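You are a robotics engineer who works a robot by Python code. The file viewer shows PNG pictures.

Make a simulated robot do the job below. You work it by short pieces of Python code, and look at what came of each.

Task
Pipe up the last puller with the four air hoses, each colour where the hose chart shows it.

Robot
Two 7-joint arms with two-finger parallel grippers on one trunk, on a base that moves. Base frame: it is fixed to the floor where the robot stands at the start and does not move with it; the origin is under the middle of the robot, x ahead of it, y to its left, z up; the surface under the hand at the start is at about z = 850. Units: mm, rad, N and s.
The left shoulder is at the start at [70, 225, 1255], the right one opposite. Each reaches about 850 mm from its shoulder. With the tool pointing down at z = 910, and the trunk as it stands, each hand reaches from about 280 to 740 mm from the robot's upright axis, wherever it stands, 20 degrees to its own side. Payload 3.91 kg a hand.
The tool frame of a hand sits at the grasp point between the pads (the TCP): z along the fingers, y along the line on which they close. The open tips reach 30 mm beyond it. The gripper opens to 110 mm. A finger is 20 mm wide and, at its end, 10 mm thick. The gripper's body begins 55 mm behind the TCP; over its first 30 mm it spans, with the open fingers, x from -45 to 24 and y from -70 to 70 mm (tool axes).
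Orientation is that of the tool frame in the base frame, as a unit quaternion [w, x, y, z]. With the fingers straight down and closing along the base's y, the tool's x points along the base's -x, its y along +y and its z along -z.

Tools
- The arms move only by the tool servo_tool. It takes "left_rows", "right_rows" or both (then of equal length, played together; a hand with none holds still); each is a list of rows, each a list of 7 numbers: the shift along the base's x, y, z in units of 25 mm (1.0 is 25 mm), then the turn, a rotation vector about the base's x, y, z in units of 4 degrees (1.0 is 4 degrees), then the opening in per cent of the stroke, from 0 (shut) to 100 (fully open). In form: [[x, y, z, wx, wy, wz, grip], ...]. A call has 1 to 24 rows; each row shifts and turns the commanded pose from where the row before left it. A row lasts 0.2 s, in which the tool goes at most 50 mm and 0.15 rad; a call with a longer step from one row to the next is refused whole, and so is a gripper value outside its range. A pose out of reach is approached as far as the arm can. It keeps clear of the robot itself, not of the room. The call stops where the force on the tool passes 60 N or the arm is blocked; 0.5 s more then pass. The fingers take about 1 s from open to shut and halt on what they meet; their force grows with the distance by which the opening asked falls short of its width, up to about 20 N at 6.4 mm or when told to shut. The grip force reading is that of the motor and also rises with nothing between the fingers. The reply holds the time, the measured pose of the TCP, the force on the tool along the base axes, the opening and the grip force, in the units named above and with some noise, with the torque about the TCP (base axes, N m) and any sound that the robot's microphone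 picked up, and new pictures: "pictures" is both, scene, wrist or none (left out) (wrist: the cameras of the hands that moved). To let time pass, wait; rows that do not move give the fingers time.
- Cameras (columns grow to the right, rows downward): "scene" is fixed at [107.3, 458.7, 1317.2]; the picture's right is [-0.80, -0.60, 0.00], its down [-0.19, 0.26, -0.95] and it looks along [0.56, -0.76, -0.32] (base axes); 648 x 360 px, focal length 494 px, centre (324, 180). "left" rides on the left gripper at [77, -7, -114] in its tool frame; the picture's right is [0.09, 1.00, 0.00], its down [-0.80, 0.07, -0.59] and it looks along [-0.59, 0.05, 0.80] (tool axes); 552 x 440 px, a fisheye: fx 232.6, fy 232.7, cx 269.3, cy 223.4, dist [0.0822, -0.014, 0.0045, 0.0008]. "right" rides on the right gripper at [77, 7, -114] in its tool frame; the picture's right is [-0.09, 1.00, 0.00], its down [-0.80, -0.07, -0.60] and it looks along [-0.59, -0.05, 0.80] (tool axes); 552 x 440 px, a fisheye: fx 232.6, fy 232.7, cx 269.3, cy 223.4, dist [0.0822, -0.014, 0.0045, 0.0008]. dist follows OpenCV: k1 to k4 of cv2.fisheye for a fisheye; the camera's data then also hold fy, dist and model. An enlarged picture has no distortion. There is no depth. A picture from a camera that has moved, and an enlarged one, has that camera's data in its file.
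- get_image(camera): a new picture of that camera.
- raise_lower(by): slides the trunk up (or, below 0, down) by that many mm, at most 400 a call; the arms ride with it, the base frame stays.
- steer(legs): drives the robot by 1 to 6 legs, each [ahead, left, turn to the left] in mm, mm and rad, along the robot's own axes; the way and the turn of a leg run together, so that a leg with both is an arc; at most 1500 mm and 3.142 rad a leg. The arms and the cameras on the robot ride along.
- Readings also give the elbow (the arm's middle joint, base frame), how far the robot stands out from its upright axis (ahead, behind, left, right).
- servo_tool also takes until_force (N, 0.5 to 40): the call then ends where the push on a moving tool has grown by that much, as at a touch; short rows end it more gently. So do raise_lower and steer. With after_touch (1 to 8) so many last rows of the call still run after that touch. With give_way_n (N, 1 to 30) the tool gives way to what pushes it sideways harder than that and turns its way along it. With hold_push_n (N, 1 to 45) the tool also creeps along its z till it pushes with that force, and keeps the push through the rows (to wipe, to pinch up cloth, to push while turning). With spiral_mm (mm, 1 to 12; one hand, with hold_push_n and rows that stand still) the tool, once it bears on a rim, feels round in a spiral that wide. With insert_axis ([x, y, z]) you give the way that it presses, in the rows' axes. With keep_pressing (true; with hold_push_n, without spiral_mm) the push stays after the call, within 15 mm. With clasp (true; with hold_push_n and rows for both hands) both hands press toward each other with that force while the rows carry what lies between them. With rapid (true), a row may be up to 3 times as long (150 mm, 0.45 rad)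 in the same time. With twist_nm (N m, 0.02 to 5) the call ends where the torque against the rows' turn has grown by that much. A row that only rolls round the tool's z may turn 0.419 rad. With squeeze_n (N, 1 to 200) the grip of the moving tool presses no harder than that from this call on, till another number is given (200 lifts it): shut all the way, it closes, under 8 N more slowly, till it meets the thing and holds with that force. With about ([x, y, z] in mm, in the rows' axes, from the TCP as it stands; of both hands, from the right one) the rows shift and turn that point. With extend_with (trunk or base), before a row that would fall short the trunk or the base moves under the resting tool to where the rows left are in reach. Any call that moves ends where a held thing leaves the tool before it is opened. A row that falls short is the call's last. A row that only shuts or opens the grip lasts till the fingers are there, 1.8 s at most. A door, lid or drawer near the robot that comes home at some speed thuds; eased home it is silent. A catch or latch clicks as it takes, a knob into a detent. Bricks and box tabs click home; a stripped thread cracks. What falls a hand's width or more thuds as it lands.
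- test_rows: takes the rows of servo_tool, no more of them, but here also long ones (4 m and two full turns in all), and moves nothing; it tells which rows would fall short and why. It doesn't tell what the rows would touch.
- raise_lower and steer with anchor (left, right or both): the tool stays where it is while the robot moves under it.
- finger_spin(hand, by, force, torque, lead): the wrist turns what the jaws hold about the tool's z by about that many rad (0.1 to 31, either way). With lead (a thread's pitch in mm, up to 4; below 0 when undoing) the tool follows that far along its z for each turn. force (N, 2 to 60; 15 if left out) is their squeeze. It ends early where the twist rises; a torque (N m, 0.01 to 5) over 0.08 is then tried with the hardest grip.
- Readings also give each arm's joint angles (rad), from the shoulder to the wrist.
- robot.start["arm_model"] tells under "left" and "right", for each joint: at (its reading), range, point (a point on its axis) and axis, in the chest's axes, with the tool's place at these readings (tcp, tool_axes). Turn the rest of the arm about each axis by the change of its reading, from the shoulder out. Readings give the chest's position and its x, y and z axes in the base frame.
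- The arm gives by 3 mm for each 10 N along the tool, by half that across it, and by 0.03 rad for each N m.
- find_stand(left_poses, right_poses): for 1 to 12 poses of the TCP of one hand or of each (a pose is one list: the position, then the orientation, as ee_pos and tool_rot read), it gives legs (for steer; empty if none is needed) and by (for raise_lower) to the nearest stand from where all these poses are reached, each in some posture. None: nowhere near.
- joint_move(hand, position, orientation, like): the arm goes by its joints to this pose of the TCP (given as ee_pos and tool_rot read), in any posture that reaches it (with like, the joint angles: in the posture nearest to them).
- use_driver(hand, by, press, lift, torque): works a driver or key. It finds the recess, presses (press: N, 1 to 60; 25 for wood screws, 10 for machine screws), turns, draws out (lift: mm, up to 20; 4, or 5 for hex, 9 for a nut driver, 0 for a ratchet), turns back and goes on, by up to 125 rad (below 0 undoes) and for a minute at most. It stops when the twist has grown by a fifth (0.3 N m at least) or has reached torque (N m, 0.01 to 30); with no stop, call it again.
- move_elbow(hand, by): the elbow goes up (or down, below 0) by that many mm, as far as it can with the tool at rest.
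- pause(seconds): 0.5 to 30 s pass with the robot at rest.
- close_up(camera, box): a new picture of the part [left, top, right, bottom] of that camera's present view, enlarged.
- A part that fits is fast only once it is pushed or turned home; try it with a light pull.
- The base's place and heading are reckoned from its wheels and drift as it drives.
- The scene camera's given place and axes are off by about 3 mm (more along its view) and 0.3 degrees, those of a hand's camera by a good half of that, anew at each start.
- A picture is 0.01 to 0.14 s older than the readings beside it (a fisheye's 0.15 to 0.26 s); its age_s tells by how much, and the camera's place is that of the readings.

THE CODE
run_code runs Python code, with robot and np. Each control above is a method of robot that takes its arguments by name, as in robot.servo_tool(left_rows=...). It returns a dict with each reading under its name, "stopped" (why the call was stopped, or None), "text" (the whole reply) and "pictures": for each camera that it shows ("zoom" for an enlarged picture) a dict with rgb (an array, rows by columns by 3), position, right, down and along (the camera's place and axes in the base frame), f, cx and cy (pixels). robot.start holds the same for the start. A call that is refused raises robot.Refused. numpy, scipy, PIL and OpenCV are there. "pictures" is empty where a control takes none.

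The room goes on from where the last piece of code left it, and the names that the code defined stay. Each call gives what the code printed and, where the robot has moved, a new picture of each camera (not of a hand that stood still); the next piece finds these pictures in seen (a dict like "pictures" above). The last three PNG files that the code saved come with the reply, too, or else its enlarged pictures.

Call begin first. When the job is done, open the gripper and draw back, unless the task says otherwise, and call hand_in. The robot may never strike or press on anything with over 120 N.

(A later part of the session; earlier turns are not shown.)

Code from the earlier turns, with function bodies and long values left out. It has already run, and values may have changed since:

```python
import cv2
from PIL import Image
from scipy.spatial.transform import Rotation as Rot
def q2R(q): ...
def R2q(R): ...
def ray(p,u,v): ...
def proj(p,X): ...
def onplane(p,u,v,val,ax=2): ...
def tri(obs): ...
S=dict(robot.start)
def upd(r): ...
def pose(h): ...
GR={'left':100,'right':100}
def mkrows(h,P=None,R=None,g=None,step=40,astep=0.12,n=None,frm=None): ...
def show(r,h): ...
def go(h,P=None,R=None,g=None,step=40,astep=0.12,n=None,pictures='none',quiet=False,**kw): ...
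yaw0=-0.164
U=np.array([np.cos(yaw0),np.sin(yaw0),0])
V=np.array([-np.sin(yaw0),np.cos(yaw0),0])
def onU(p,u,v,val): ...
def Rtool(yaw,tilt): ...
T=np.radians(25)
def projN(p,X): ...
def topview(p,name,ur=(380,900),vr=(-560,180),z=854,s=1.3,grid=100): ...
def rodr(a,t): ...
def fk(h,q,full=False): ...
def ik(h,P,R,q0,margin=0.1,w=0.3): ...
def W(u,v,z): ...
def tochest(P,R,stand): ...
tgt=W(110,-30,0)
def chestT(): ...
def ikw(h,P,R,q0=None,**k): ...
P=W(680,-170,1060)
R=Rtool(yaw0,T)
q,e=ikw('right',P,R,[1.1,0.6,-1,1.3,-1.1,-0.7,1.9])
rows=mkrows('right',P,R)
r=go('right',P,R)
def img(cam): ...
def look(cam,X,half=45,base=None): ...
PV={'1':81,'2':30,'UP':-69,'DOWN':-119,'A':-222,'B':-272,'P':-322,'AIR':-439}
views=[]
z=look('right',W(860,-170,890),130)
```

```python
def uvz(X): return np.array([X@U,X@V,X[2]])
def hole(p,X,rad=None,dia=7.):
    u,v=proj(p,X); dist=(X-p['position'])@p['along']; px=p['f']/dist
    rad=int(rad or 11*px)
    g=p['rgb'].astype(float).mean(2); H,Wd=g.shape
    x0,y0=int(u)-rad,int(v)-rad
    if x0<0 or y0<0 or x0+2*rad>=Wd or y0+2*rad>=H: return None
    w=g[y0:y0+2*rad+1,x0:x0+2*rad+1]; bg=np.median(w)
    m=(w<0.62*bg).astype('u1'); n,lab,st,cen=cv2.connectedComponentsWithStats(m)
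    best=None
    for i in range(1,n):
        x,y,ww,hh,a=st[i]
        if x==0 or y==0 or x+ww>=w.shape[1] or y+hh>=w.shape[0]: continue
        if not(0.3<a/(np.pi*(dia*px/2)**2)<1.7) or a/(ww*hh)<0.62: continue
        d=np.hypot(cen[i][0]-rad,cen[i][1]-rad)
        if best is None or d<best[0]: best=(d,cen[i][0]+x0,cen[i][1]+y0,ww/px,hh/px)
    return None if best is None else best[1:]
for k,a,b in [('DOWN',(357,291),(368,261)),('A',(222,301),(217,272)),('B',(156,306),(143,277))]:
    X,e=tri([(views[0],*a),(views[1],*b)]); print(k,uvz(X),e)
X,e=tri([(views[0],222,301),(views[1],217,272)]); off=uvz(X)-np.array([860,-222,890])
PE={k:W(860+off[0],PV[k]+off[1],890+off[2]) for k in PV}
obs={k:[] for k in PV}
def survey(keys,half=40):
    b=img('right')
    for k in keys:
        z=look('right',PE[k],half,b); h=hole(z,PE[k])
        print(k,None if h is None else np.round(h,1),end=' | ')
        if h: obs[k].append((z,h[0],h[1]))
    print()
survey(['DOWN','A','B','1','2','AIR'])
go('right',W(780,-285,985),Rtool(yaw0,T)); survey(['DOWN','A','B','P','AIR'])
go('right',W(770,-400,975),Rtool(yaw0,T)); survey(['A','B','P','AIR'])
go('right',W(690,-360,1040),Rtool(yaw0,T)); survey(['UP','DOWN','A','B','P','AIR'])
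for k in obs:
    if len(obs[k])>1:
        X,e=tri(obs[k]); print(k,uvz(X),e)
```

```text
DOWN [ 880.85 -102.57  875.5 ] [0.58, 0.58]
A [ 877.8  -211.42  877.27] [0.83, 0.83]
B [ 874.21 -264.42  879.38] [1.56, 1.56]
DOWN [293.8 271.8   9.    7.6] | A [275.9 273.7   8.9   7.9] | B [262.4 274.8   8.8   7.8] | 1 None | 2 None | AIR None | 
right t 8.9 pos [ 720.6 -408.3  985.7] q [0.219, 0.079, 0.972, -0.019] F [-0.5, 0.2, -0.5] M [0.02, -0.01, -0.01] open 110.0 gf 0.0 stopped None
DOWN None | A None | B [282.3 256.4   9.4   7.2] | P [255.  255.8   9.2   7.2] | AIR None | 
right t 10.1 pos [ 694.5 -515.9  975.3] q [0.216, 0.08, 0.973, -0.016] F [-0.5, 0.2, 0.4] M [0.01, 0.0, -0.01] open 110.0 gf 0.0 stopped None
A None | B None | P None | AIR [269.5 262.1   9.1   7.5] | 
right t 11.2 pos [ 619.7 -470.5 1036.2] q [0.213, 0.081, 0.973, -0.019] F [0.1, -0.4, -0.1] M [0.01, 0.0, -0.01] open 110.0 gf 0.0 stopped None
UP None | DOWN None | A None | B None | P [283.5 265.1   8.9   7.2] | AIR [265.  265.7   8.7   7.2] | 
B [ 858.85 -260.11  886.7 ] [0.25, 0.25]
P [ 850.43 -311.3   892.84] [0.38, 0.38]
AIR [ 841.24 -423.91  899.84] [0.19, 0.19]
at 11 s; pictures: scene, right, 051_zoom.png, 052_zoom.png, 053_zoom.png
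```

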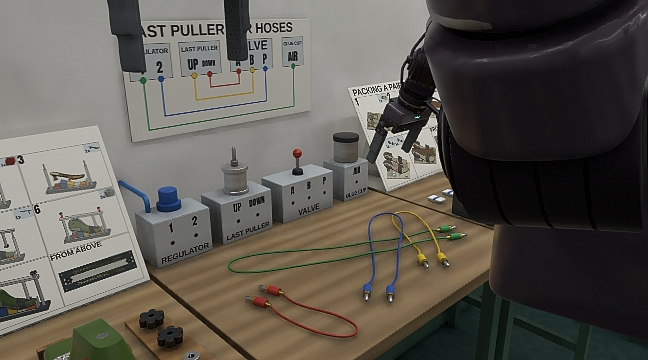

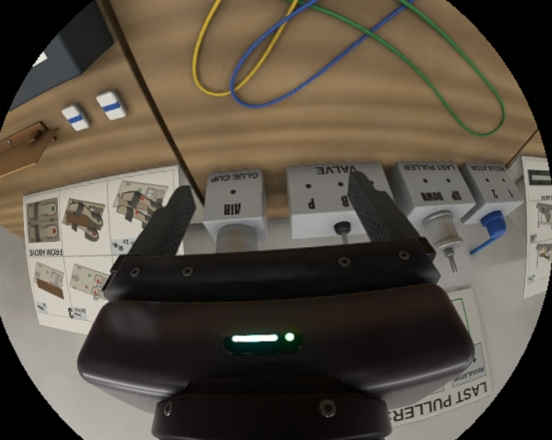

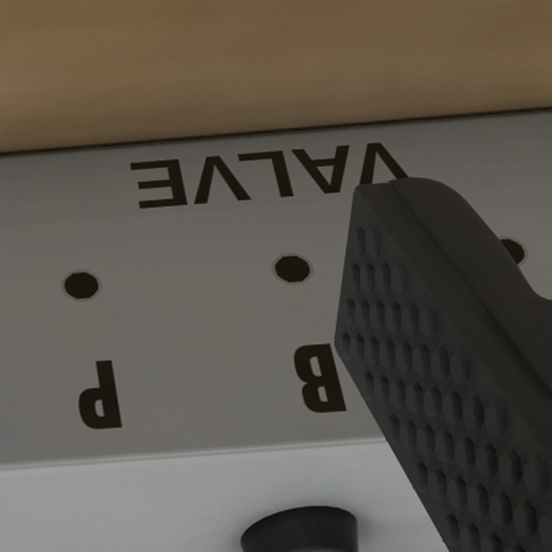

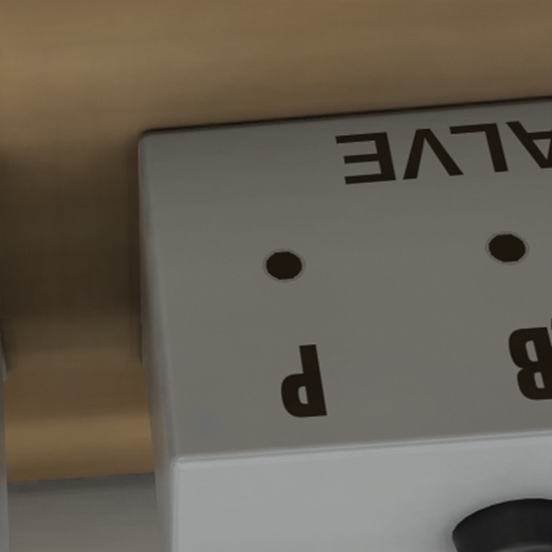

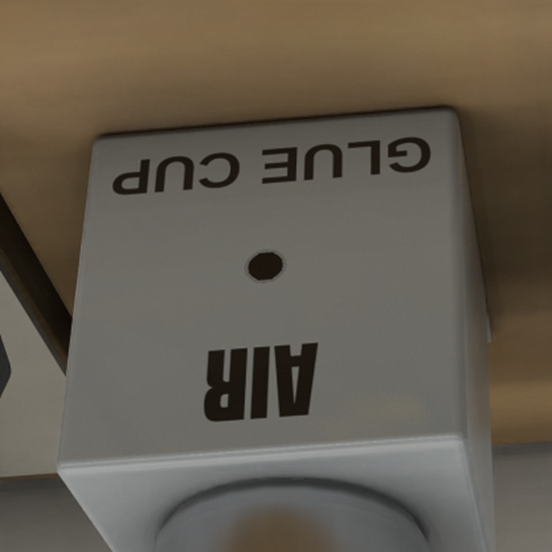

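```python
PE={k:W(858,PV[k]+12,888) for k in PV}
obs={k:[] for k in PV}
VIEWS=[]
def vis(b,X):
    u,v=proj(b,X)
    if v>245 or v<40 or u<60 or u>490: return False
    if v>165 and (125<u<200 or 345<u<425): return False
    return True
def survey(half=40):
    upd(robot.pause(seconds=0.7))
    b=img('right'); P,R=pose('right'); out=[]
    for k in PV:
        if not vis(b,PE[k]): continue
        z=look('right',PE[k],half,b); h=hole(z,PE[k],dia=8)
        print(k,None if h is None else np.round(h,1),end=' | ')
        if h: obs[k].append((z,h[0],h[1])); out.append((k,z,h[0],h[1]))
    VIEWS.append((P,R,out)); print()
survey()
for (u,v,z_,yw,tl) in [(780,-400,985,0,25),(780,-285,985,0,25),(700,-250,930,0,30),(790,-160,1010,0,22),(700,-160,1060,0,25),(780,-80,985,0,25),(700,-60,930,0,30),(770,50,985,0,25),(680,30,1040,0,25)]:
    r=go('right',W(u,v,z_),Rtool(yaw0+np.radians(yw),np.radians(tl)),quiet=True)
    print(uvz(pose('right')[0]),S['right_joint angles'],[l for l in r['text'].split('\n') if 'reach' in l])
    survey()
for k in obs:
    if len(obs[k])>1:
        X,e=tri(obs[k]); print(k,uvz(X),e)
```

```text
2 [229.  297.5  10.6   6. ] | UP [235.3 297.2   9.6   6.5] | DOWN [241.4 292.4   9.5   6.4] | B [257.6 287.3   8.4   6.5] | P [264.  284.    8.7   6.8] | AIR [274.3 279.7   8.3   6.6] | 
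[ 778.53 -402.9   987.9 ] [-0.845, 2.086, 0.389, 1.461, -0.698, 0.145, 2.189] []
DOWN None | A [255.8 294.    9.6   6.3] | AIR [274.4 280.1   8.3   6.5] | 
[ 780.97 -281.67  982.9 ] [-0.965, 2.278, 0.538, 1.58, -0.73, 0.033, 2.468] []
UP [246.1 299.2   9.8   6.2] | A [269.7 288.2   8.7   6.4] | B [269.5 284.8   8.5   6.5] | P [266.1 284.8   8.4   6.6] | 
[ 699.56 -249.74  932.7 ] [-0.972, 2.152, 0.482, 1.923, -0.646, -0.326, 2.555] []
1 [234.6 285.6   9.8   7.3] | 2 [244.7 286.9   9.7   7.3] | A [271.2 289.9   8.6   7.6] | B [270.1 291.6   8.3   7.7] | P [272.6 288.4   8.3   7.9] | 
[ 789.12 -163.76 1008.5 ] [-1.047, 2.555, 0.71, 1.492, -0.864, 0.122, 2.684] []
1 [241.3 301.4  10.3   5.8] | 2 [252.5 299.5   9.6   5.9] | UP [251.9 296.5   8.8   5.9] | DOWN [252.6 290.3   8.5   5.8] | A [281.4 288.6   8.4   6. ] | AIR None | 
[ 699.93 -157.03 1060.8 ] [-0.831, 2.382, 0.766, 1.911, -1.028, -0.016, 2.834] []
UP [255.6 289.    8.5   6.2] | DOWN [263.4 284.9   8.5   6.4] | A [282.4 284.    8.3   6.4] | B [288.  287.5   8.3   6.5] | AIR [298.8 289.8   8.6   6.5] | 
[ 756.32 -102.09 1008.8 ] [-1.155, 2.555, 0.942, 1.595, -1.007, -0.077, 2.77] ['right hand out of reach, approached as far as the arm can: row 3 (row 3: joint 1, 2 at its end (1 is at the shoulder); short by 7.0 mm and 0.0 rad)']
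UP [252.6 288.2   8.6   6.4] | DOWN [254.4 283.3   8.5   6.5] | AIR None | 
[748.97 -99.96 999.  ] [-1.168, 2.552, 0.937, 1.628, -0.995, -0.117, 2.796] ['right hand out of reach, approached as far as the arm can: row 1 (row 1: joint 1, 2 at its end (1 is at the shoulder); short by 24.0 mm and 0.017 rad)']
UP [254.8 291.1   8.4   6.5] | DOWN [257.1 291.2   8.3   6.6] | P None | AIR None | 
[747.92 -98.51 999.9 ] [-1.166, 2.548, 0.939, 1.634, -0.99, -0.122, 2.798] ['right hand out of reach, approached as far as the arm can: row 1 (row 1: joint 1, 2 at its end (1 is at the shoulder); short by 38.0 mm and 0.0 rad)']
UP [252.3 292.7   8.4   6.7] | DOWN [254.5 290.2   8.1   6.6] | P None | AIR None | 
[ 742.63  -92.29 1002.6 ] [-1.159, 2.557, 0.948, 1.651, -1.004, -0.124, 2.822] ['right hand out of reach, approached as far as the arm can: row 1 (row 1: joint 1, 2 at its end (1 is at the shoulder); short by 30.0 mm and 0.017 rad)']
UP [254.8 295.8   8.4   6.7] | DOWN [257.5 294.5   8.4   6.8] | P None | AIR None | 
1 [853.82  91.31 892.92] [0.45, 0.45]
2 [854.09  41.39 891.95] [1.55, 0.92, 0.87]
UP [852.81 -59.83 892.87] [1.55, 0.56, 0.84, 0.97, 0.71, 0.31, 0.52, 1.04]
DOWN [ 853.   -110.11  892.63] [1.35, 0.82, 1.36, 0.77, 0.42, 0.54, 1.14]
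A [ 852.27 -209.9   892.67] [0.99, 0.37, 0.95, 0.55, 0.87]
B [ 852.83 -260.53  892.11] [0.97, 0.22, 1.32, 1.01]
P [ 851.25 -311.25  893.3 ] [0.88, 0.04, 0.85]
AIR [ 853.33 -427.69  890.5 ] [0.6, 0.55, 0.29]
at 27 s; pictures: scene, right, 125_zoom.png, 126_zoom.png, 127_zoom.png
```

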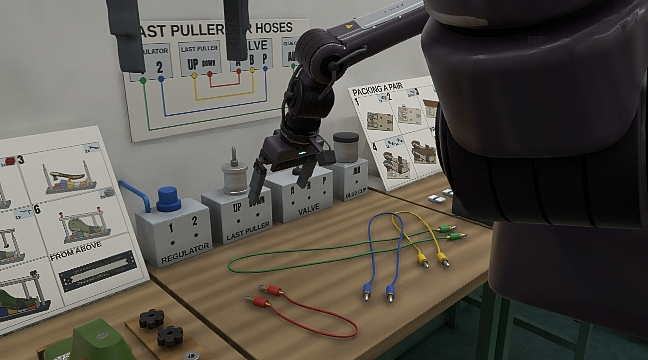

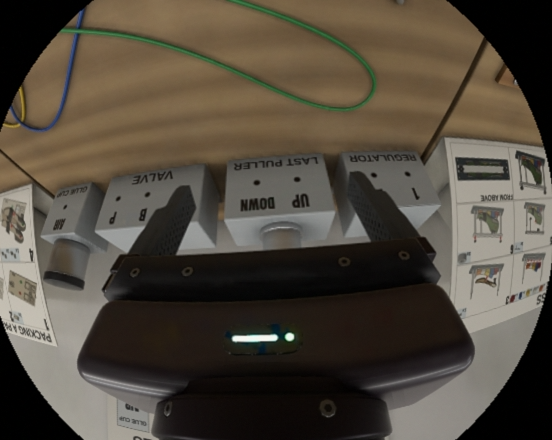

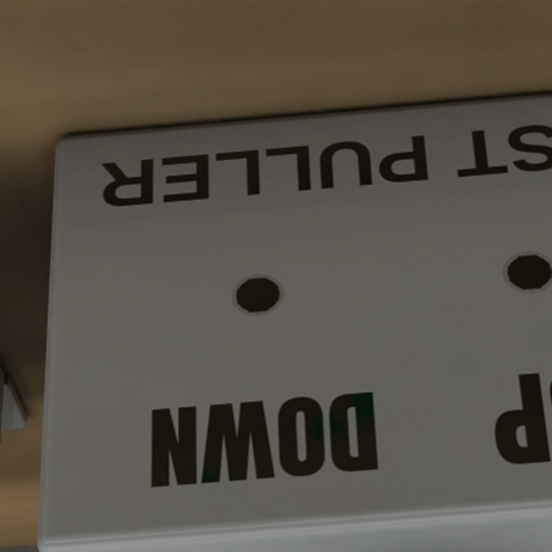

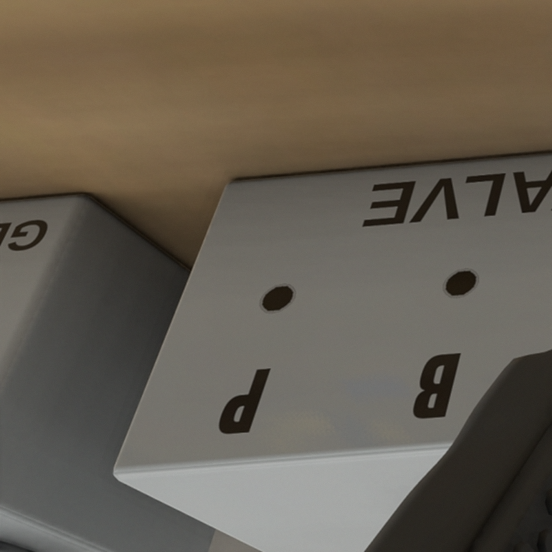

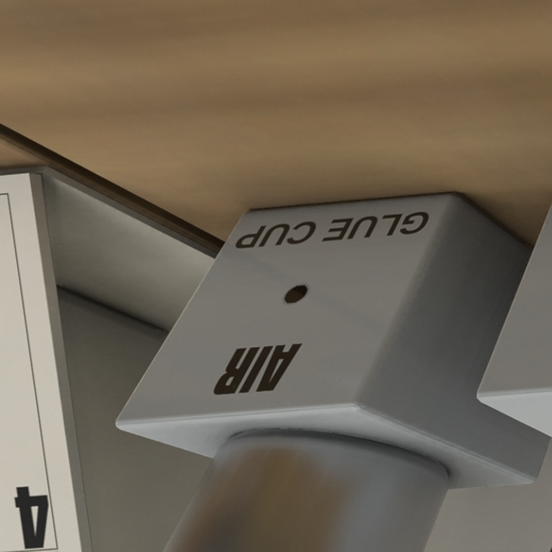

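```python
PORT={k:W(853,v,892.4) for k,v in {'1':91,'2':41,'UP':-60,'DOWN':-110,'A':-210.2,'B':-260.5,'P':-310.8,'AIR':-427.7}.items()}
r=go('right',W(600,-330,1150),Rtool(yaw0+0.4,np.radians(15)))
print(S['right_joint angles'])
P=W(600,-250,1130);R=Rtool(yaw0+0.4,np.radians(20))
q,e=ikw('right',P,R,[1.9,1.0,-1.9,2.0,-1.2,0,2.3]);print(q,e)
q0=np.array(S['right_joint angles']);o,C=chestT()
for s in np.linspace(0,1,9):
    p,Rt,pts,_=fk('right',q0+(q-q0)*s,True); print(uvz(o+C@p).round(),uvz(o+C@pts[3]).round())
```

```text
right t 29.4 pos [ 541.1 -430.4 1148.3] q [0.128, -0.118, 0.984, 0.023] F [0.3, -0.6, 0.5] M [-0.02, 0.03, 0.02] open 110.0 gf 0.0 stopped None
[0.119, 1.868, 0.197, 1.998, -1.463, 0.342, 1.888]
[ 2.79  1.28 -2.47  2.17 -1.37  0.2   2.2 ] 1.5806199875515374
[ 599. -336. 1150.] [ 293. -510. 1348.]
[ 592. -344. 1135.] [ 276. -521. 1321.]
[ 589. -331. 1119.] [ 274. -526. 1293.]
[ 591. -303. 1108.] [ 286. -526. 1271.]
[ 593. -270. 1103.] [ 305. -522. 1261.]
[ 595. -241. 1105.] [ 325. -515. 1265.]
[ 596. -225. 1110.] [ 340. -508. 1283.]
[ 598. -227. 1118.] [ 343. -503. 1310.]
[ 601. -249. 1130.] [ 331. -500. 1340.]
at 29 s; pictures: scene, right
```

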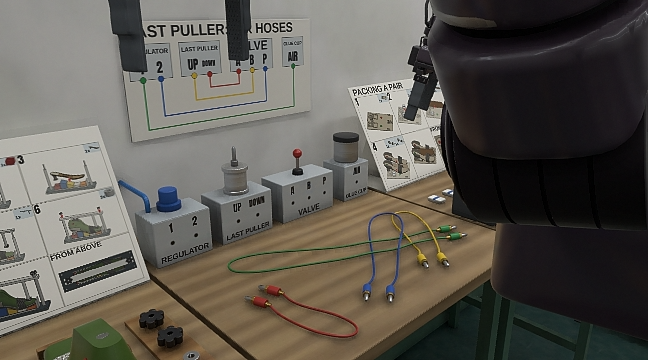

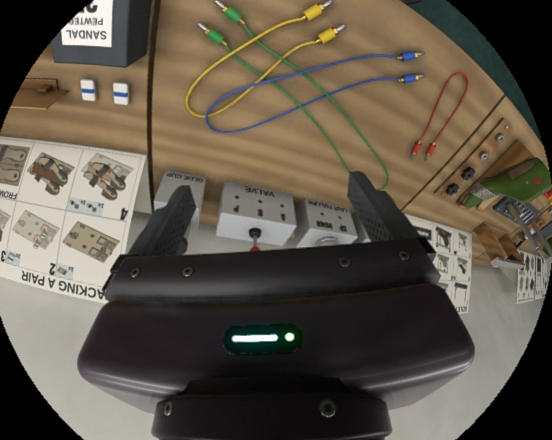

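```python
P=W(640,-160,1040);R=Rtool(yaw0+0.2,np.radians(22))
q,e=ikw('right',P,R,[1.7,0.7,-1.9,1.8,-1.2,0,2.3]);print(q,e)
q0=np.array(S['right_joint angles']);o,C=chestT()
for s in np.linspace(0,1,7):
    p,Rt,pts,_=fk('right',q0+(q-q0)*s,True); print(uvz(o+C@p).round(),uvz(o+C@pts[3]).round())
r=upd(robot.joint_move(hand='right',position=list(P),orientation=R2q(R),like=list(q)))
print(r['text'])
```

```text
[ 1.99  1.03 -1.95  2.06 -1.26 -0.15  2.59] 0.0006771016556000444
[ 599. -336. 1150.] [ 293. -510. 1348.]
[ 601. -337. 1111.] [ 286. -522. 1303.]
[ 607. -303. 1074.] [ 303. -522. 1263.]
[ 615. -248. 1051.] [ 337. -511. 1240.]
[ 621. -194. 1039.] [ 377. -490. 1242.]
[ 626. -160. 1035.] [ 412. -466. 1269.]
[ 640. -160. 1040.] [ 431. -441. 1317.]
t: 33.6
left_ee_pos: [481.5, 166.0, 1297.6]
left_tool_rot: [-0.001, -0.025, 1.0, 0.001]
left_ft_force: [0.8, -0.4, 0.3]
left_moment: [0.03, 0.01, 0.01]
left_opening: 110.3
left_gripper_force: 0.0
left_joint angles: [2.965, 0.499, -2.344, 1.864, -1.47, 1.094, 2.496]
left_elbow: [217.9, 318.3, 1517.4]
right_ee_pos: [605.5, -263.4, 1039.7]
right_tool_rot: [0.189, -0.016, 0.982, 0.004]
right_ft_force: [-0.8, 1.4, -0.5]
right_moment: [0.01, -0.02, -0.01]
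right_opening: 110.0
right_gripper_force: 0.0
right_joint angles: [1.93, 1.056, -1.871, 2.08, -1.295, -0.168, 2.588]
right_elbow: [352.9, -508.3, 1306.6]
trunk travel left (down, up): [-750.0, 190.0]
robot x, y, heading: [102.0, -43.5, 0.048]
stands out: [512.0, 265.0, 432.0, 550.0]
chest position: [106.6, -46.1, 1255.7]
chest axes: [[0.9987, 0.0509, -0.0033], [-0.0509, 0.9987, 0.0006], [0.0033, -0.0004, 1.0]]
at 34 s; pictures: scene, right
```

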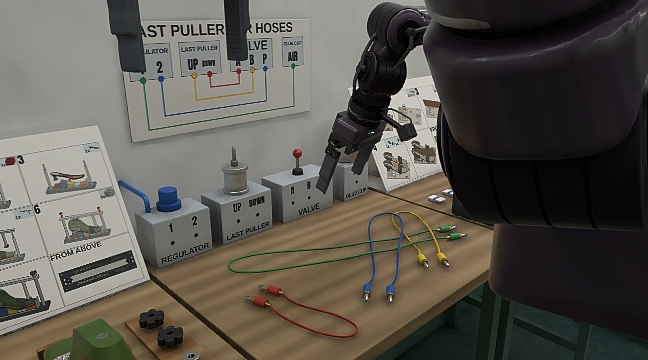

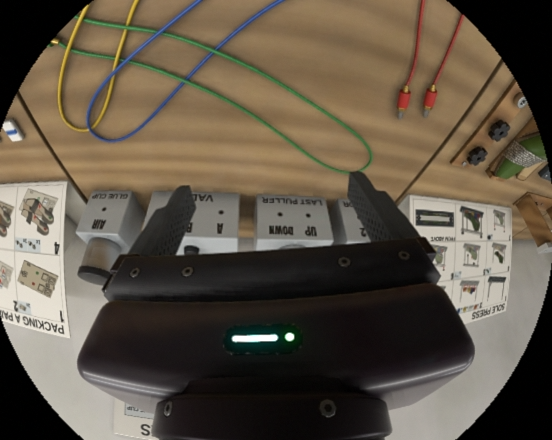

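```python
def st(h='right',t=0.5):
    r=upd(robot.pause(seconds=t)); P,R=pose(h); return P,R
def ang(R):
    Rb=Rot.from_euler('z',-yaw0).as_matrix()@R
    y=Rb[:,1]; yaw=np.arctan2(-y[0],y[1]); roll=np.arcsin(y[2])
    f=np.array([np.cos(yaw),np.sin(yaw),0]); tilt=np.arctan2(Rb[:,2]@f,-Rb[2,2])
    return np.degrees([yaw,tilt,roll])
def rep(h='right',r=None):
    P,R=pose(h); F=np.array(S[h+'_ft_force'])
    print(h,'t',S['t'],'uvz',uvz(P),'ytr',ang(R),'F',uvz(F),'open',S[h+'_opening'],'gf',S[h+'_gripper_force'],'q',S[h+'_joint angles'],'stopped',S['stopped'])
    for l in S['text'].split('\n'):
        if any(w in l for w in('reach','sound','click','thud','heard','micro','spiral','slid','left the')): print('   >>',l)
def RT(yw,tl=25): return Rtool(yaw0+np.radians(yw),np.radians(tl))
r=go('right',W(600,-70,920),RT(10),g=28,quiet=True); rep()
st(); rep(); st(); rep()
r=go('right',W(600,-70,895),RT(10),quiet=True); rep(); st(); rep()
r=upd(robot.servo_tool(right_rows=[[0,0,-0.04,0,0,0,28]]*20,until_force=3,pictures='none')); rep(); print(r['text'])
```

```text
right t 35.0 uvz [603.69 -70.38 920.6 ] ytr [10.29 25.07 -0.2 ] F [-0.08 -0.11  0.1 ] open 31.2 gf 0.1 q [1.655, 0.721, -1.979, 2.033, -1.105, -0.525, 2.852] stopped None
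right t 35.5 uvz [603.79 -68.54 918.3 ] ytr [10.29 25.07 -0.2 ] F [-0.15  0.89  0.  ] open 31.2 gf 0.0 q [1.656, 0.721, -1.979, 2.033, -1.105, -0.525, 2.848] stopped None
right t 36.0 uvz [603.71 -68.66 918.4 ] ytr [10.29 25.07 -0.2 ] F [-0.38  0.44  0.1 ] open 31.2 gf 0.0 q [1.656, 0.721, -1.979, 2.033, -1.105, -0.525, 2.848] stopped None
right t 36.7 uvz [598.49 -72.66 895.7 ] ytr [ 9.82 25.29 -0.21] F [0.2  0.03 0.6 ] open 31.2 gf 0.0 q [1.602, 0.714, -2.002, 2.018, -1.059, -0.578, 2.838] stopped None
right t 37.2 uvz [598.2  -72.71 895.9 ] ytr [ 9.96 25.29 -0.13] F [0.53 0.49 0.9 ] open 31.2 gf 0.0 q [1.602, 0.716, -2.0, 2.019, -1.059, -0.578, 2.836] stopped None
right t 41.5 uvz [596.28 -69.68 881.9 ] ytr [ 9.96 25.18 -0.12] F [-0.21  0.07 -0.8 ] open 31.2 gf 0.1 q [1.555, 0.7, -2.018, 1.984, -1.009, -0.613, 2.805] stopped stopped in row 19 (right hand): the force on the tool changed by as much as was asked; the commanded pose now lies on the row's line, as far along as the tool got
t: 41.5
left_ee_pos: [481.4, 165.8, 1297.4]
left_tool_rot: [-0.001, -0.025, 1.0, 0.001]
left_ft_force: [0.4, 0.1, -0.5]
left_moment: [-0.01, 0.03, 0.04]
left_opening: 110.3
left_gripper_force: 0.1
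left_joint angles: [2.964, 0.504, -2.344, 1.874, -1.457, 1.087, 2.51]
left_elbow: [214.2, 317.2, 1522.4]
right_ee_pos: [576.9, -166.1, 881.9]
right_tool_rot: [0.218, -0.005, 0.976, 0.0]
right_ft_force: [-0.2, 0.1, -0.8]
right_moment: [0.02, 0.02, 0.02]
right_opening: 31.2
right_gripper_force: 0.1
right_joint angles: [1.555, 0.7, -2.018, 1.984, -1.009, -0.613, 2.805]
right_elbow: [433.4, -433.1, 1246.7]
right joints allow a turn about the tool's z of: [0.349, -6.109]
trunk travel left (down, up): [-753.0, 187.0]
robot x, y, heading: [102.0, -43.5, 0.048]
stands out: [489.0, 265.0, 434.0, 479.0]
chest position: [107.6, -43.1, 1256.7]
chest axes: [[0.9987, 0.0509, -0.0036], [-0.0509, 0.9987, 0.0001], [0.0036, 0.0001, 1.0]]
stopped in row 19 (right hand): the force on the tool changed by as much as was asked; the commanded pose now lies on the row's line, as far along as the tool got
at 42 s; pictures: scene, right
```

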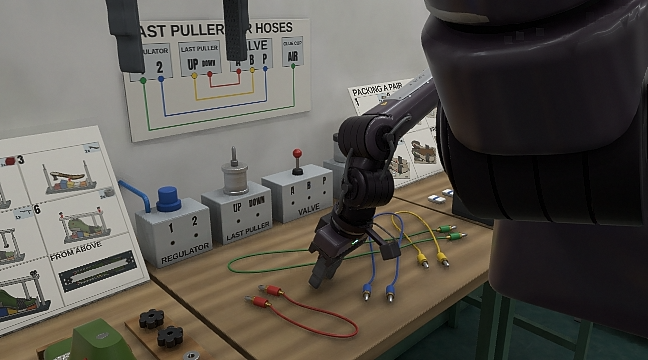

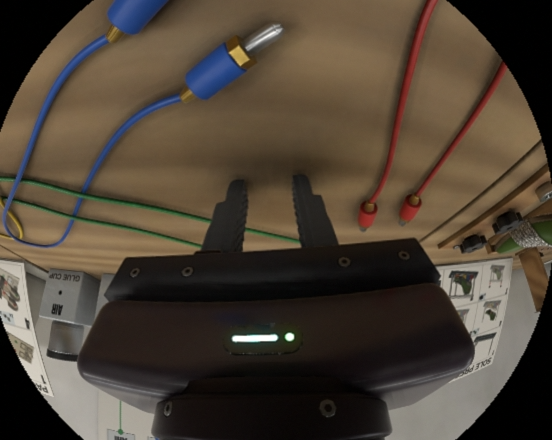

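```python
def step(d,h='right',g=None,rot=None,n=1,hold=0,**kw):
    d=W(*d); w=np.zeros(3) if rot is None else W(*rot)
    if g is not None: GR[h]=g
    rows=[list(d/n/25)+list(w/n/4)+[GR[h]] for i in range(n)]+[[0,0,0,0,0,0,GR[h]]]*hold
    kw.setdefault('pictures','none')
    return upd(robot.servo_tool(**{h+'_rows':rows},**kw))
st(); rep()
for i in range(5):
    step((0,0,-0.8),hold=3); rep()
    if S['right_ft_force'][2]>4: break
step((0,0,10),hold=3); rep()
step((0,0,40),hold=3,n=2); rep()
```

```text
right t 42.0 uvz [596.29 -69.78 882.  ] ytr [ 9.82 25.29 -0.21] F [-0.39  0.54  0.6 ] open 31.2 gf 0.1 q [1.555, 0.7, -2.018, 1.984, -1.011, -0.613, 2.805] stopped None
right t 43.0 uvz [596.33 -69.98 881.8 ] ytr [ 9.84 25.18 -0.1 ] F [-0.77  0.38  3.6 ] open 31.2 gf 0.0 q [1.553, 0.703, -2.018, 1.983, -1.004, -0.613, 2.798] stopped None
right t 43.9 uvz [596.33 -69.98 881.8 ] ytr [ 9.84 25.18 -0.1 ] F [-0.36  0.35  4.5 ] open 31.2 gf 0.2 q [1.553, 0.703, -2.018, 1.983, -1.004, -0.613, 2.798] stopped None
right t 44.8 uvz [596.19 -71.01 890.6 ] ytr [ 9.82 25.18 -0.21] F [ 0.2  -1.18  0.4 ] open 31.2 gf 0.0 q [1.569, 0.714, -2.005, 2.002, -1.031, -0.604, 2.812] stopped None
right t 45.9 uvz [596.02 -69.32 929.7 ] ytr [ 9.84 25.18 -0.1 ] F [-0.36  0.95  0.3 ] open 31.2 gf 0.0 q [1.634, 0.733, -1.936, 2.061, -1.154, -0.539, 2.882] stopped None
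at 46 s; pictures: scene, right
```

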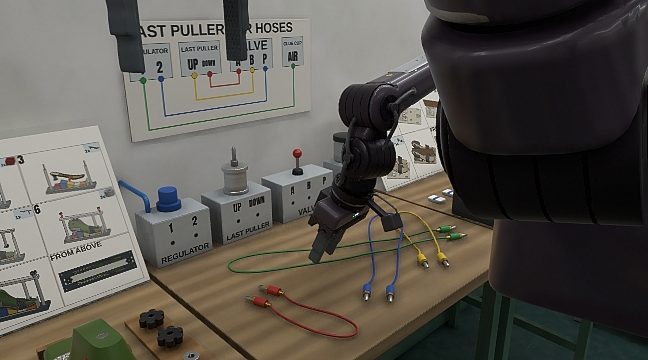

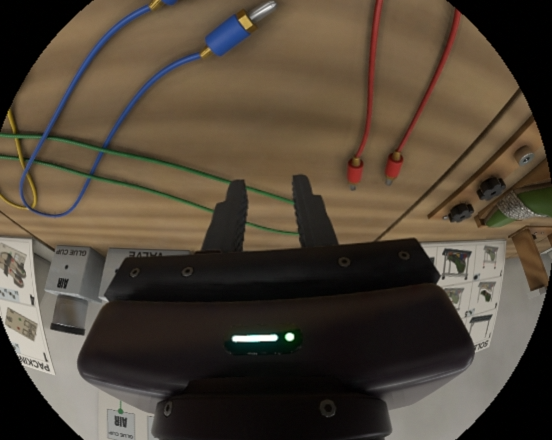

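```python
ZT=851.5
def plugview(c,name=None,z=ZT+9,half=50,s=6,cam='right',base=None,px=None):
    X=W(c[0],c[1],z); b=base if base is not None else img(cam)
    d=np.linalg.norm(X-b['position']); hp=px or min(200,max(30,1.25*half/d*b['f']))
    zz=look(cam,X,hp,b)
    u0,v0=round(c[0]/10)*10,round(c[1]/10)*10
    im=topview(zz,None,ur=(u0-half,u0+half),vr=(v0-half,v0+half),z=z,s=s,grid=10)
    if name: Image.fromarray(im).save(name)
    return zz,im
st()
zb,_=plugview((520,-105),'b.png')
zr,_=plugview((625,40),'r.png')
```

```text
at 46 s; pictures: scene, b.png, r.png
```

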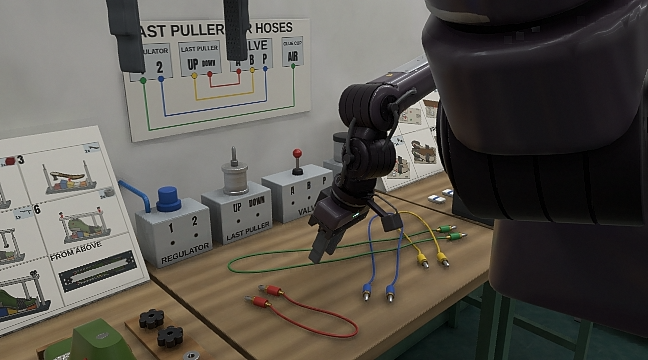

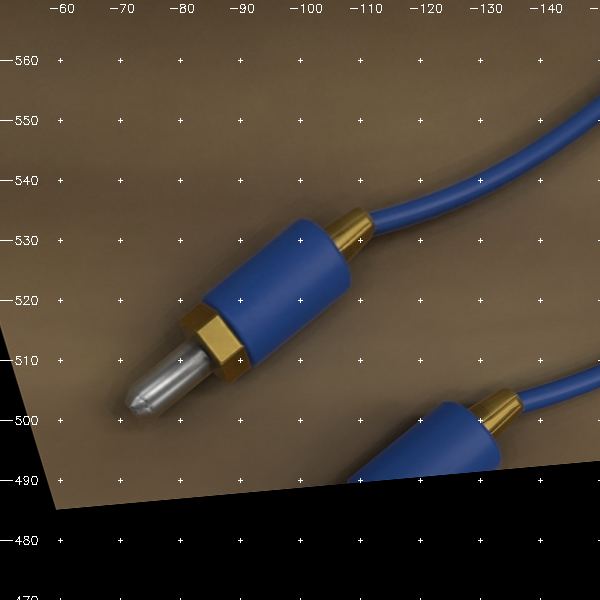

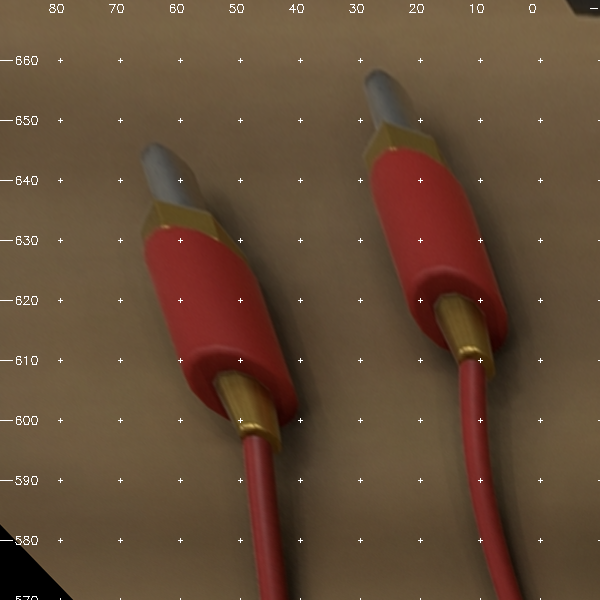

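```python
TL=20; ZA=ZT+7.2
def fine(P,R,h='right',tol=0.6,it=4,atol=0.006,**kw):
    for i in range(it):
        p,Rm=pose(h); e=np.linalg.norm(P-p); a=np.linalg.norm(Rot.from_matrix(R@Rm.T).as_rotvec())
        if e<tol and a<atol: break
        rows=mkrows(h,P,R,step=15,astep=0.06)
        rows=rows+[[0,0,0,0,0,0,GR[h]]]*2
        r=upd(robot.servo_tool(**{h+'_rows':rows[:24]},pictures='none',**kw))
        if r['stopped']: break
def mv(P,R,h='right',g=None,step=30,astep=0.1,check=True,**kw):
    rows=mkrows(h,P,R,g,step,astep)
    if check:
        t=robot.test_rows(**{h+'_rows':rows[:24]})['text']
        if 'every row is in reach' not in t: print('NOT MOVED:',t); raise RuntimeError('reach')
    if g is not None: GR[h]=g
    rows+= [[0,0,0,0,0,0,GR[h]]]*2
    while rows:
        r=upd(robot.servo_tool(**{h+'_rows':rows[:24]},pictures='none',**kw)); rows=rows[24:]
        if r['stopped']: rep(h); raise RuntimeError('stopped')
    return r
def grasp_pose(c,hd,dz=0,ahead=9.5):
    a=np.radians(hd); return W(c[0]-ahead*np.cos(a),c[1]-ahead*np.sin(a),883+dz),RT(hd,TL)
c=(629.8,18.6);hd=18.7
P,R=grasp_pose(c,hd,32)
mv(P,R); rep(); fine(P,R); rep()
zr,_=plugview(c,'r.png',z=ZA,half=40,s=8)
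Image.fromarray(zr['rgb']).save('r2.png')
```

```text
right t 48.3 uvz [621.63  14.18 914.2 ] ytr [18.64 19.89  0.24] F [-0.2  -0.03  0.3 ] open 31.2 gf 0.0 q [1.614, 0.464, -1.923, 1.759, -1.091, -0.342, 2.717] stopped None
right t 51.1 uvz [620.35  16.4  916.4 ] ytr [18.41 19.89  0.28] F [-0.56  0.92  0.1 ] open 31.2 gf 0.1 q [1.614, 0.459, -1.918, 1.763, -1.1, -0.349, 2.731] stopped None
at 51 s; pictures: scene, right, r.png, r2.png
```

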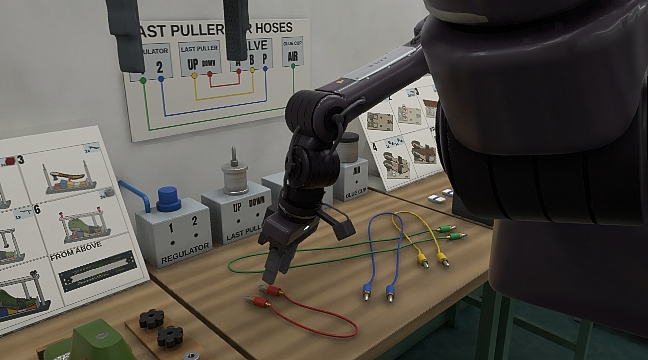

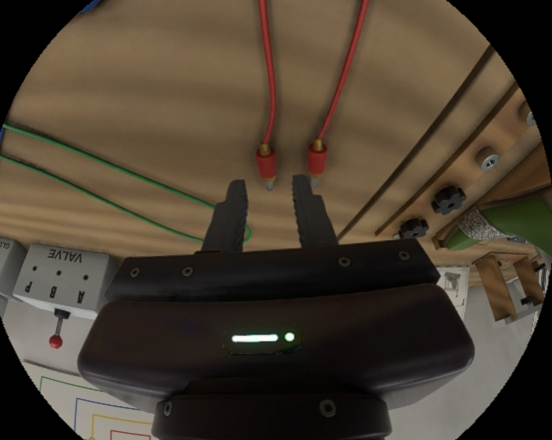

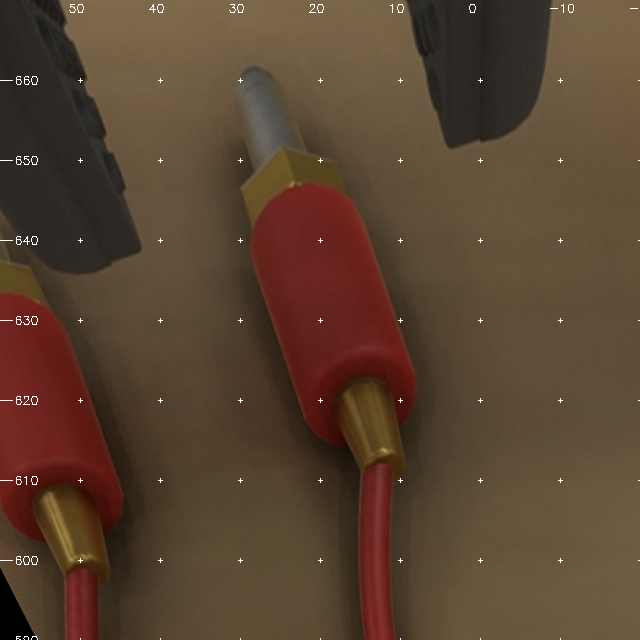

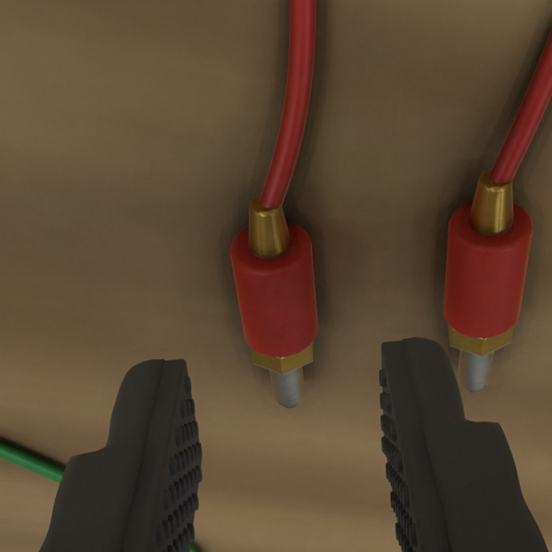

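```python
def fine(P,R,h='right',tol=0.7,it=5,atol=0.008,gain=0.6,**kw):
    for i in range(it):
        p,Rm=pose(h); e=np.linalg.norm(P-p); rv=Rot.from_matrix(R@Rm.T).as_rotvec(); a=np.linalg.norm(rv)
        if e<tol and a<atol: break
        gn=gain if e<4 else 0.9
        rows=mkrows(h,p+(P-p)*gn,Rot.from_rotvec(rv*gn).as_matrix()@Rm,step=15,astep=0.06)
        rows=rows+[[0,0,0,0,0,0,GR[h]]]*2
        r=upd(robot.servo_tool(**{h+'_rows':rows[:24]},pictures='none',**kw))
        if r['stopped']: break
c=(629.6,18.2);hd=18
P,R=grasp_pose(c,hd,5)
mv(P,R,step=8); rep(); fine(P,R); rep()
P,R=grasp_pose(c,hd,0.3)
fine(P,R,until_force=4); rep(); print(uvz(P))
zr=look('right',W(*c,ZA),60)
```

```text
right t 52.4 uvz [620.59  14.31 885.8 ] ytr [17.99 20.09 -0.13] F [ 0.25 -0.26 -0.7 ] open 31.2 gf 0.0 q [1.553, 0.443, -1.944, 1.716, -1.047, -0.393, 2.698] stopped None
right t 53.9 uvz [621.05  15.2  887.6 ] ytr [17.99 20.09 -0.13] F [-0.33  0.15 -0.2 ] open 31.2 gf 0.0 q [1.557, 0.445, -1.941, 1.719, -1.051, -0.391, 2.7] stopped None
right t 57.9 uvz [620.49  16.12 883.2 ] ytr [18.02 20.34 -0.03] F [ 0.77 -0.38 -0.3 ] open 31.2 gf 0.1 q [1.545, 0.443, -1.943, 1.717, -1.04, -0.403, 2.697] stopped None
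[620.56  15.26 883.3 ]
at 58 s; pictures: scene, right, 171_zoom.png
```

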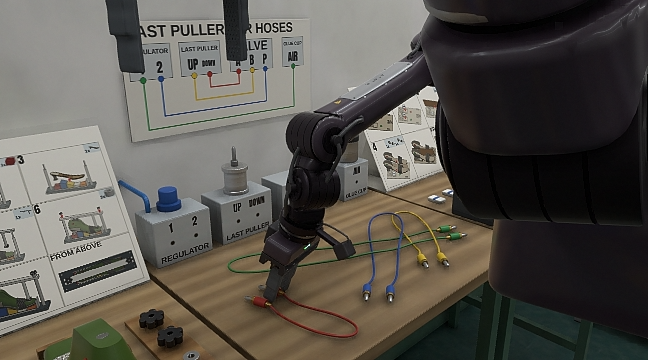

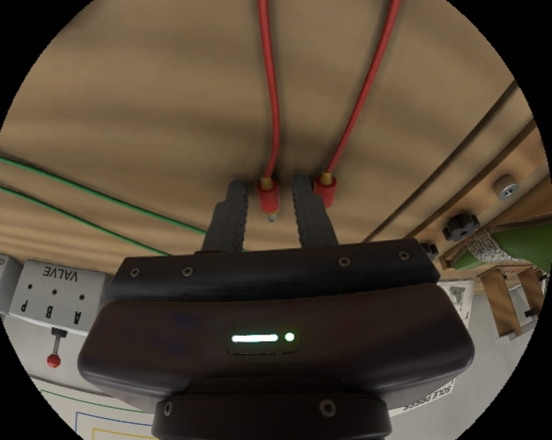

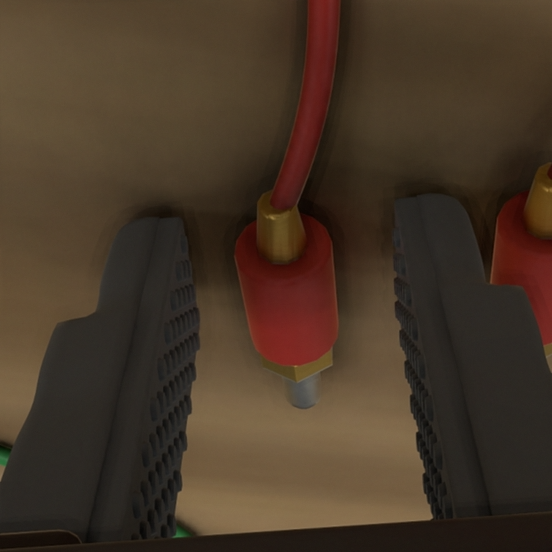

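```python
step((0,0,0),g=0,hold=3); rep()
GBOX=[220,160,320,260]
def gripview(name=None):
    z=robot.close_up(camera='right',box=GBOX)['pictures']['zoom']
    if name: Image.fromarray(z['rgb']).save(name)
    return z
Pg,Rg=pose('right')
g0=gripview('g0.png')
step((0,0,34),n=4,hold=2); rep()
g1=gripview('g1.png')
s1=look('scene',pose('right')[0]+np.array([0,0,-25]),54); Image.fromarray(s1['rgb']).save('s1.png')
```

```text
right t 59.3 uvz [620.84  15.87 883.4 ] ytr [18.02 20.34 -0.03] F [ 0.61  0.61 -0.3 ] open 13.7 gf 19.7 q [1.546, 0.445, -1.943, 1.717, -1.042, -0.401, 2.695] stopped None
right t 60.6 uvz [618.72  15.22 914.6 ] ytr [17.94 20.23  0.22] F [ 0.02 -0.1   0.1 ] open 13.7 gf 19.4 q [1.593, 0.468, -1.895, 1.766, -1.117, -0.368, 2.73] stopped None
at 61 s; pictures: scene, right, g0.png, g1.png, s1.png
```

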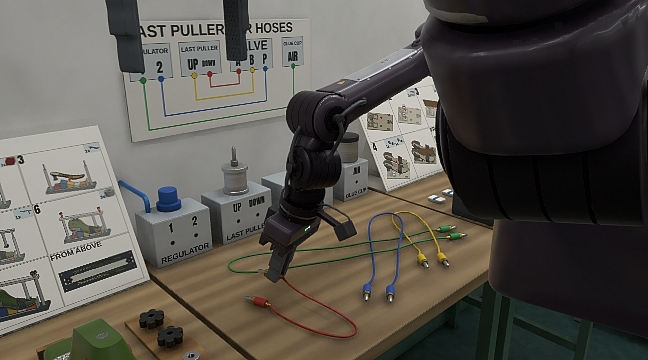

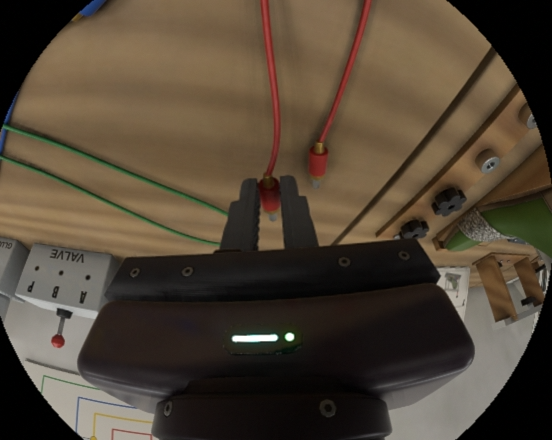

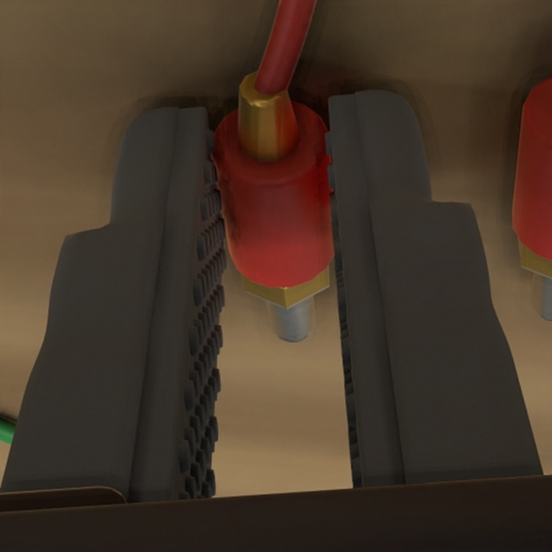

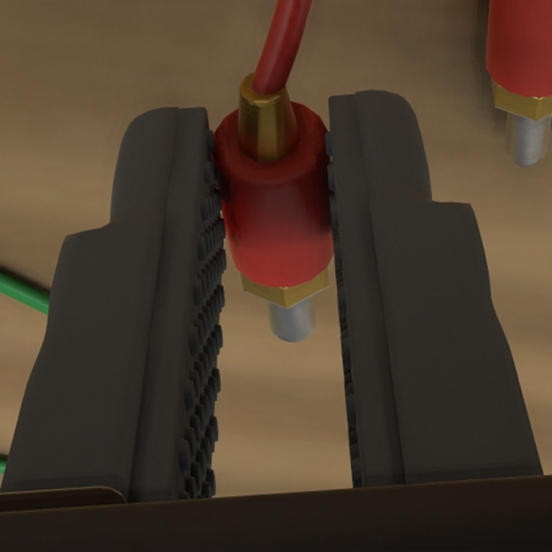

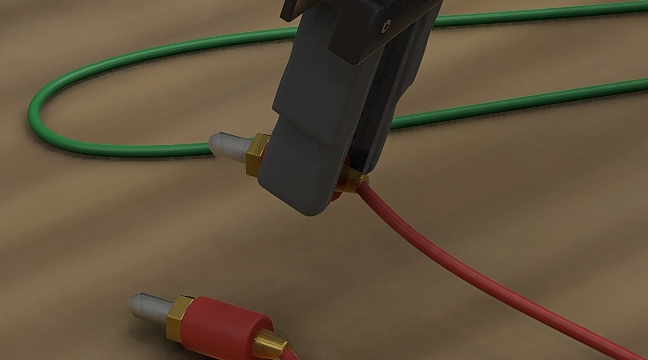

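```python
tipW=onplane(g0,291.5,330,ZA); tailW=onplane(g0,263,82,ZA)
print(uvz(tipW),uvz(tailW),np.linalg.norm(tipW-tailW))
TIP=Rg.T@(tipW-Pg); AX=Rg.T@(tipW-tailW); AX/=np.linalg.norm(AX); print(TIP,AX,np.degrees(np.arctan2(AX[2],-AX[0])))
def port_pose(k,gap,dv=0,dz=0,tl=None):
    tl=np.degrees(np.arctan2(AX[2],-AX[0])) if tl is None else tl
    R=RT(0,tl); return PORT[k]+W(-gap,dv,dz)-R@TIP,R
P,R=port_pose('A',25); print(uvz(P))
mv(W(680,-60,935),RT(5,TL),step=20); rep()
mv(P+W(-30,0,10),R,step=15); rep()
mv(P,R,step=8); fine(P,R); rep()
def tipnow(): 
    P,R=pose('right'); return P+R@TIP
print(uvz(tipnow()))
g=gripview('g.png'); print(proj(g,PORT['A']),hole(g,PORT['A'],dia=8))
```

```text
[660.17  30.47 858.7 ] [611.1   14.66 858.7 ] 51.55369612890954
[-30.72   1.73  37.73] [-0.94 -0.    0.35] 20.340056988136897
[ 786.08 -211.93  917.1 ]
right t 62.9 uvz [681.58 -60.84 939.2 ] ytr [ 5.44 20.06  0.  ] F [ 0.9   0.05 -1.1 ] open 13.7 gf 19.9 q [1.66, 0.627, -1.894, 1.7, -1.157, -0.293, 2.742] stopped None
right t 65.9 uvz [ 755.3  -212.33  924.6 ] ytr [-0.23 20.15 -0.39] F [-0.3  -0.05 -0.2 ] open 13.7 gf 20.0 q [1.658, 0.892, -1.967, 1.52, -1.014, -0.202, 2.403] stopped None
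right t 68.0 uvz [ 786.69 -212.11  917.3 ] ytr [ 0.1  20.44  0.16] F [-0.76 -0.33  0.1 ] open 13.7 gf 20.3 q [1.62, 0.822, -1.955, 1.363, -0.974, -0.147, 2.332] stopped None
[ 828.64 -210.24  892.68]
[307.31 411.74] (np.float64(308.16788766788767), np.float64(417.4047619047619), np.float64(8.140967375982596), np.float64(6.977972036556511))
at 68 s; pictures: scene, right, g.png
```

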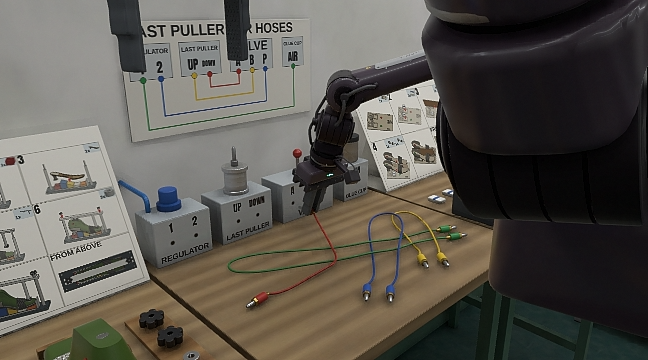

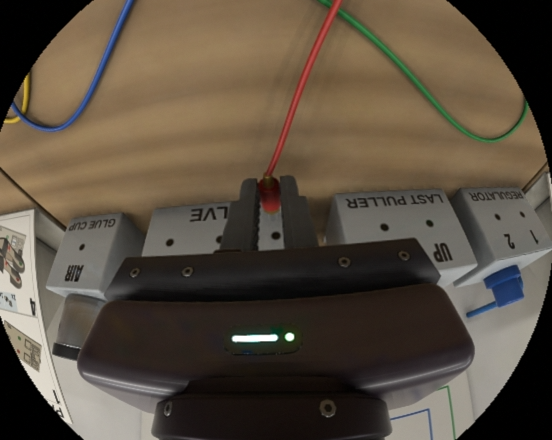

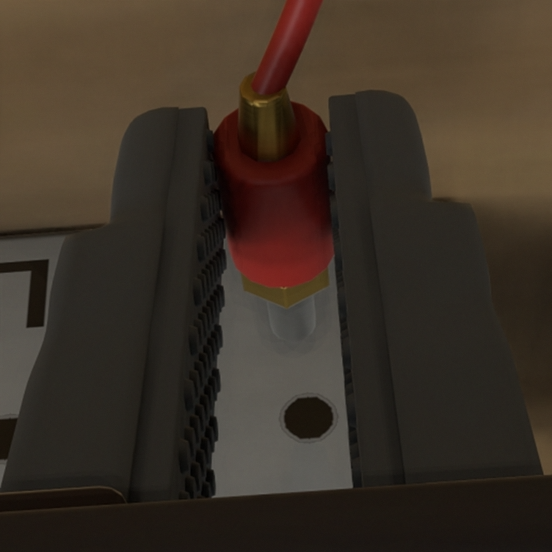

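```python
def seehole(k,g=None):
    g=g or gripview('g.png'); h=hole(g,PORT[k],dia=8,rad=45)
    if h is None: print('no hole'); return None
    X=onU(g,h[0],h[1],PORT[k]@U); print('hole',k,uvz(X),np.round(h,1)); return X
X=seehole('A',g); PORT['A']=X
P,R=port_pose('A',12); mv(P,R,step=4); fine(P,R); rep(); print(uvz(tipnow()))
X=seehole('A')
s1=look('scene',PORT['A']+W(-15,-12,0),54); Image.fromarray(s1['rgb']).save('s1.png')
```

```text
hole A [ 853.   -210.11  893.47] [308.2 417.4   8.1   7. ]
right t 74.1 uvz [ 798.06 -211.64  917.6 ] ytr [ 0.13 20.26 -0.33] F [ 0.62 -0.1   0.3 ] open 13.7 gf 20.0 q [1.646, 0.773, -2.009, 1.302, -0.956, -0.099, 2.335] stopped None
[ 839.94 -209.96  892.83]
hole A [ 853.   -210.61  893.44] [303.7 381.2   8.    6.8]
at 74 s; pictures: scene, right, g.png, s1.png
```

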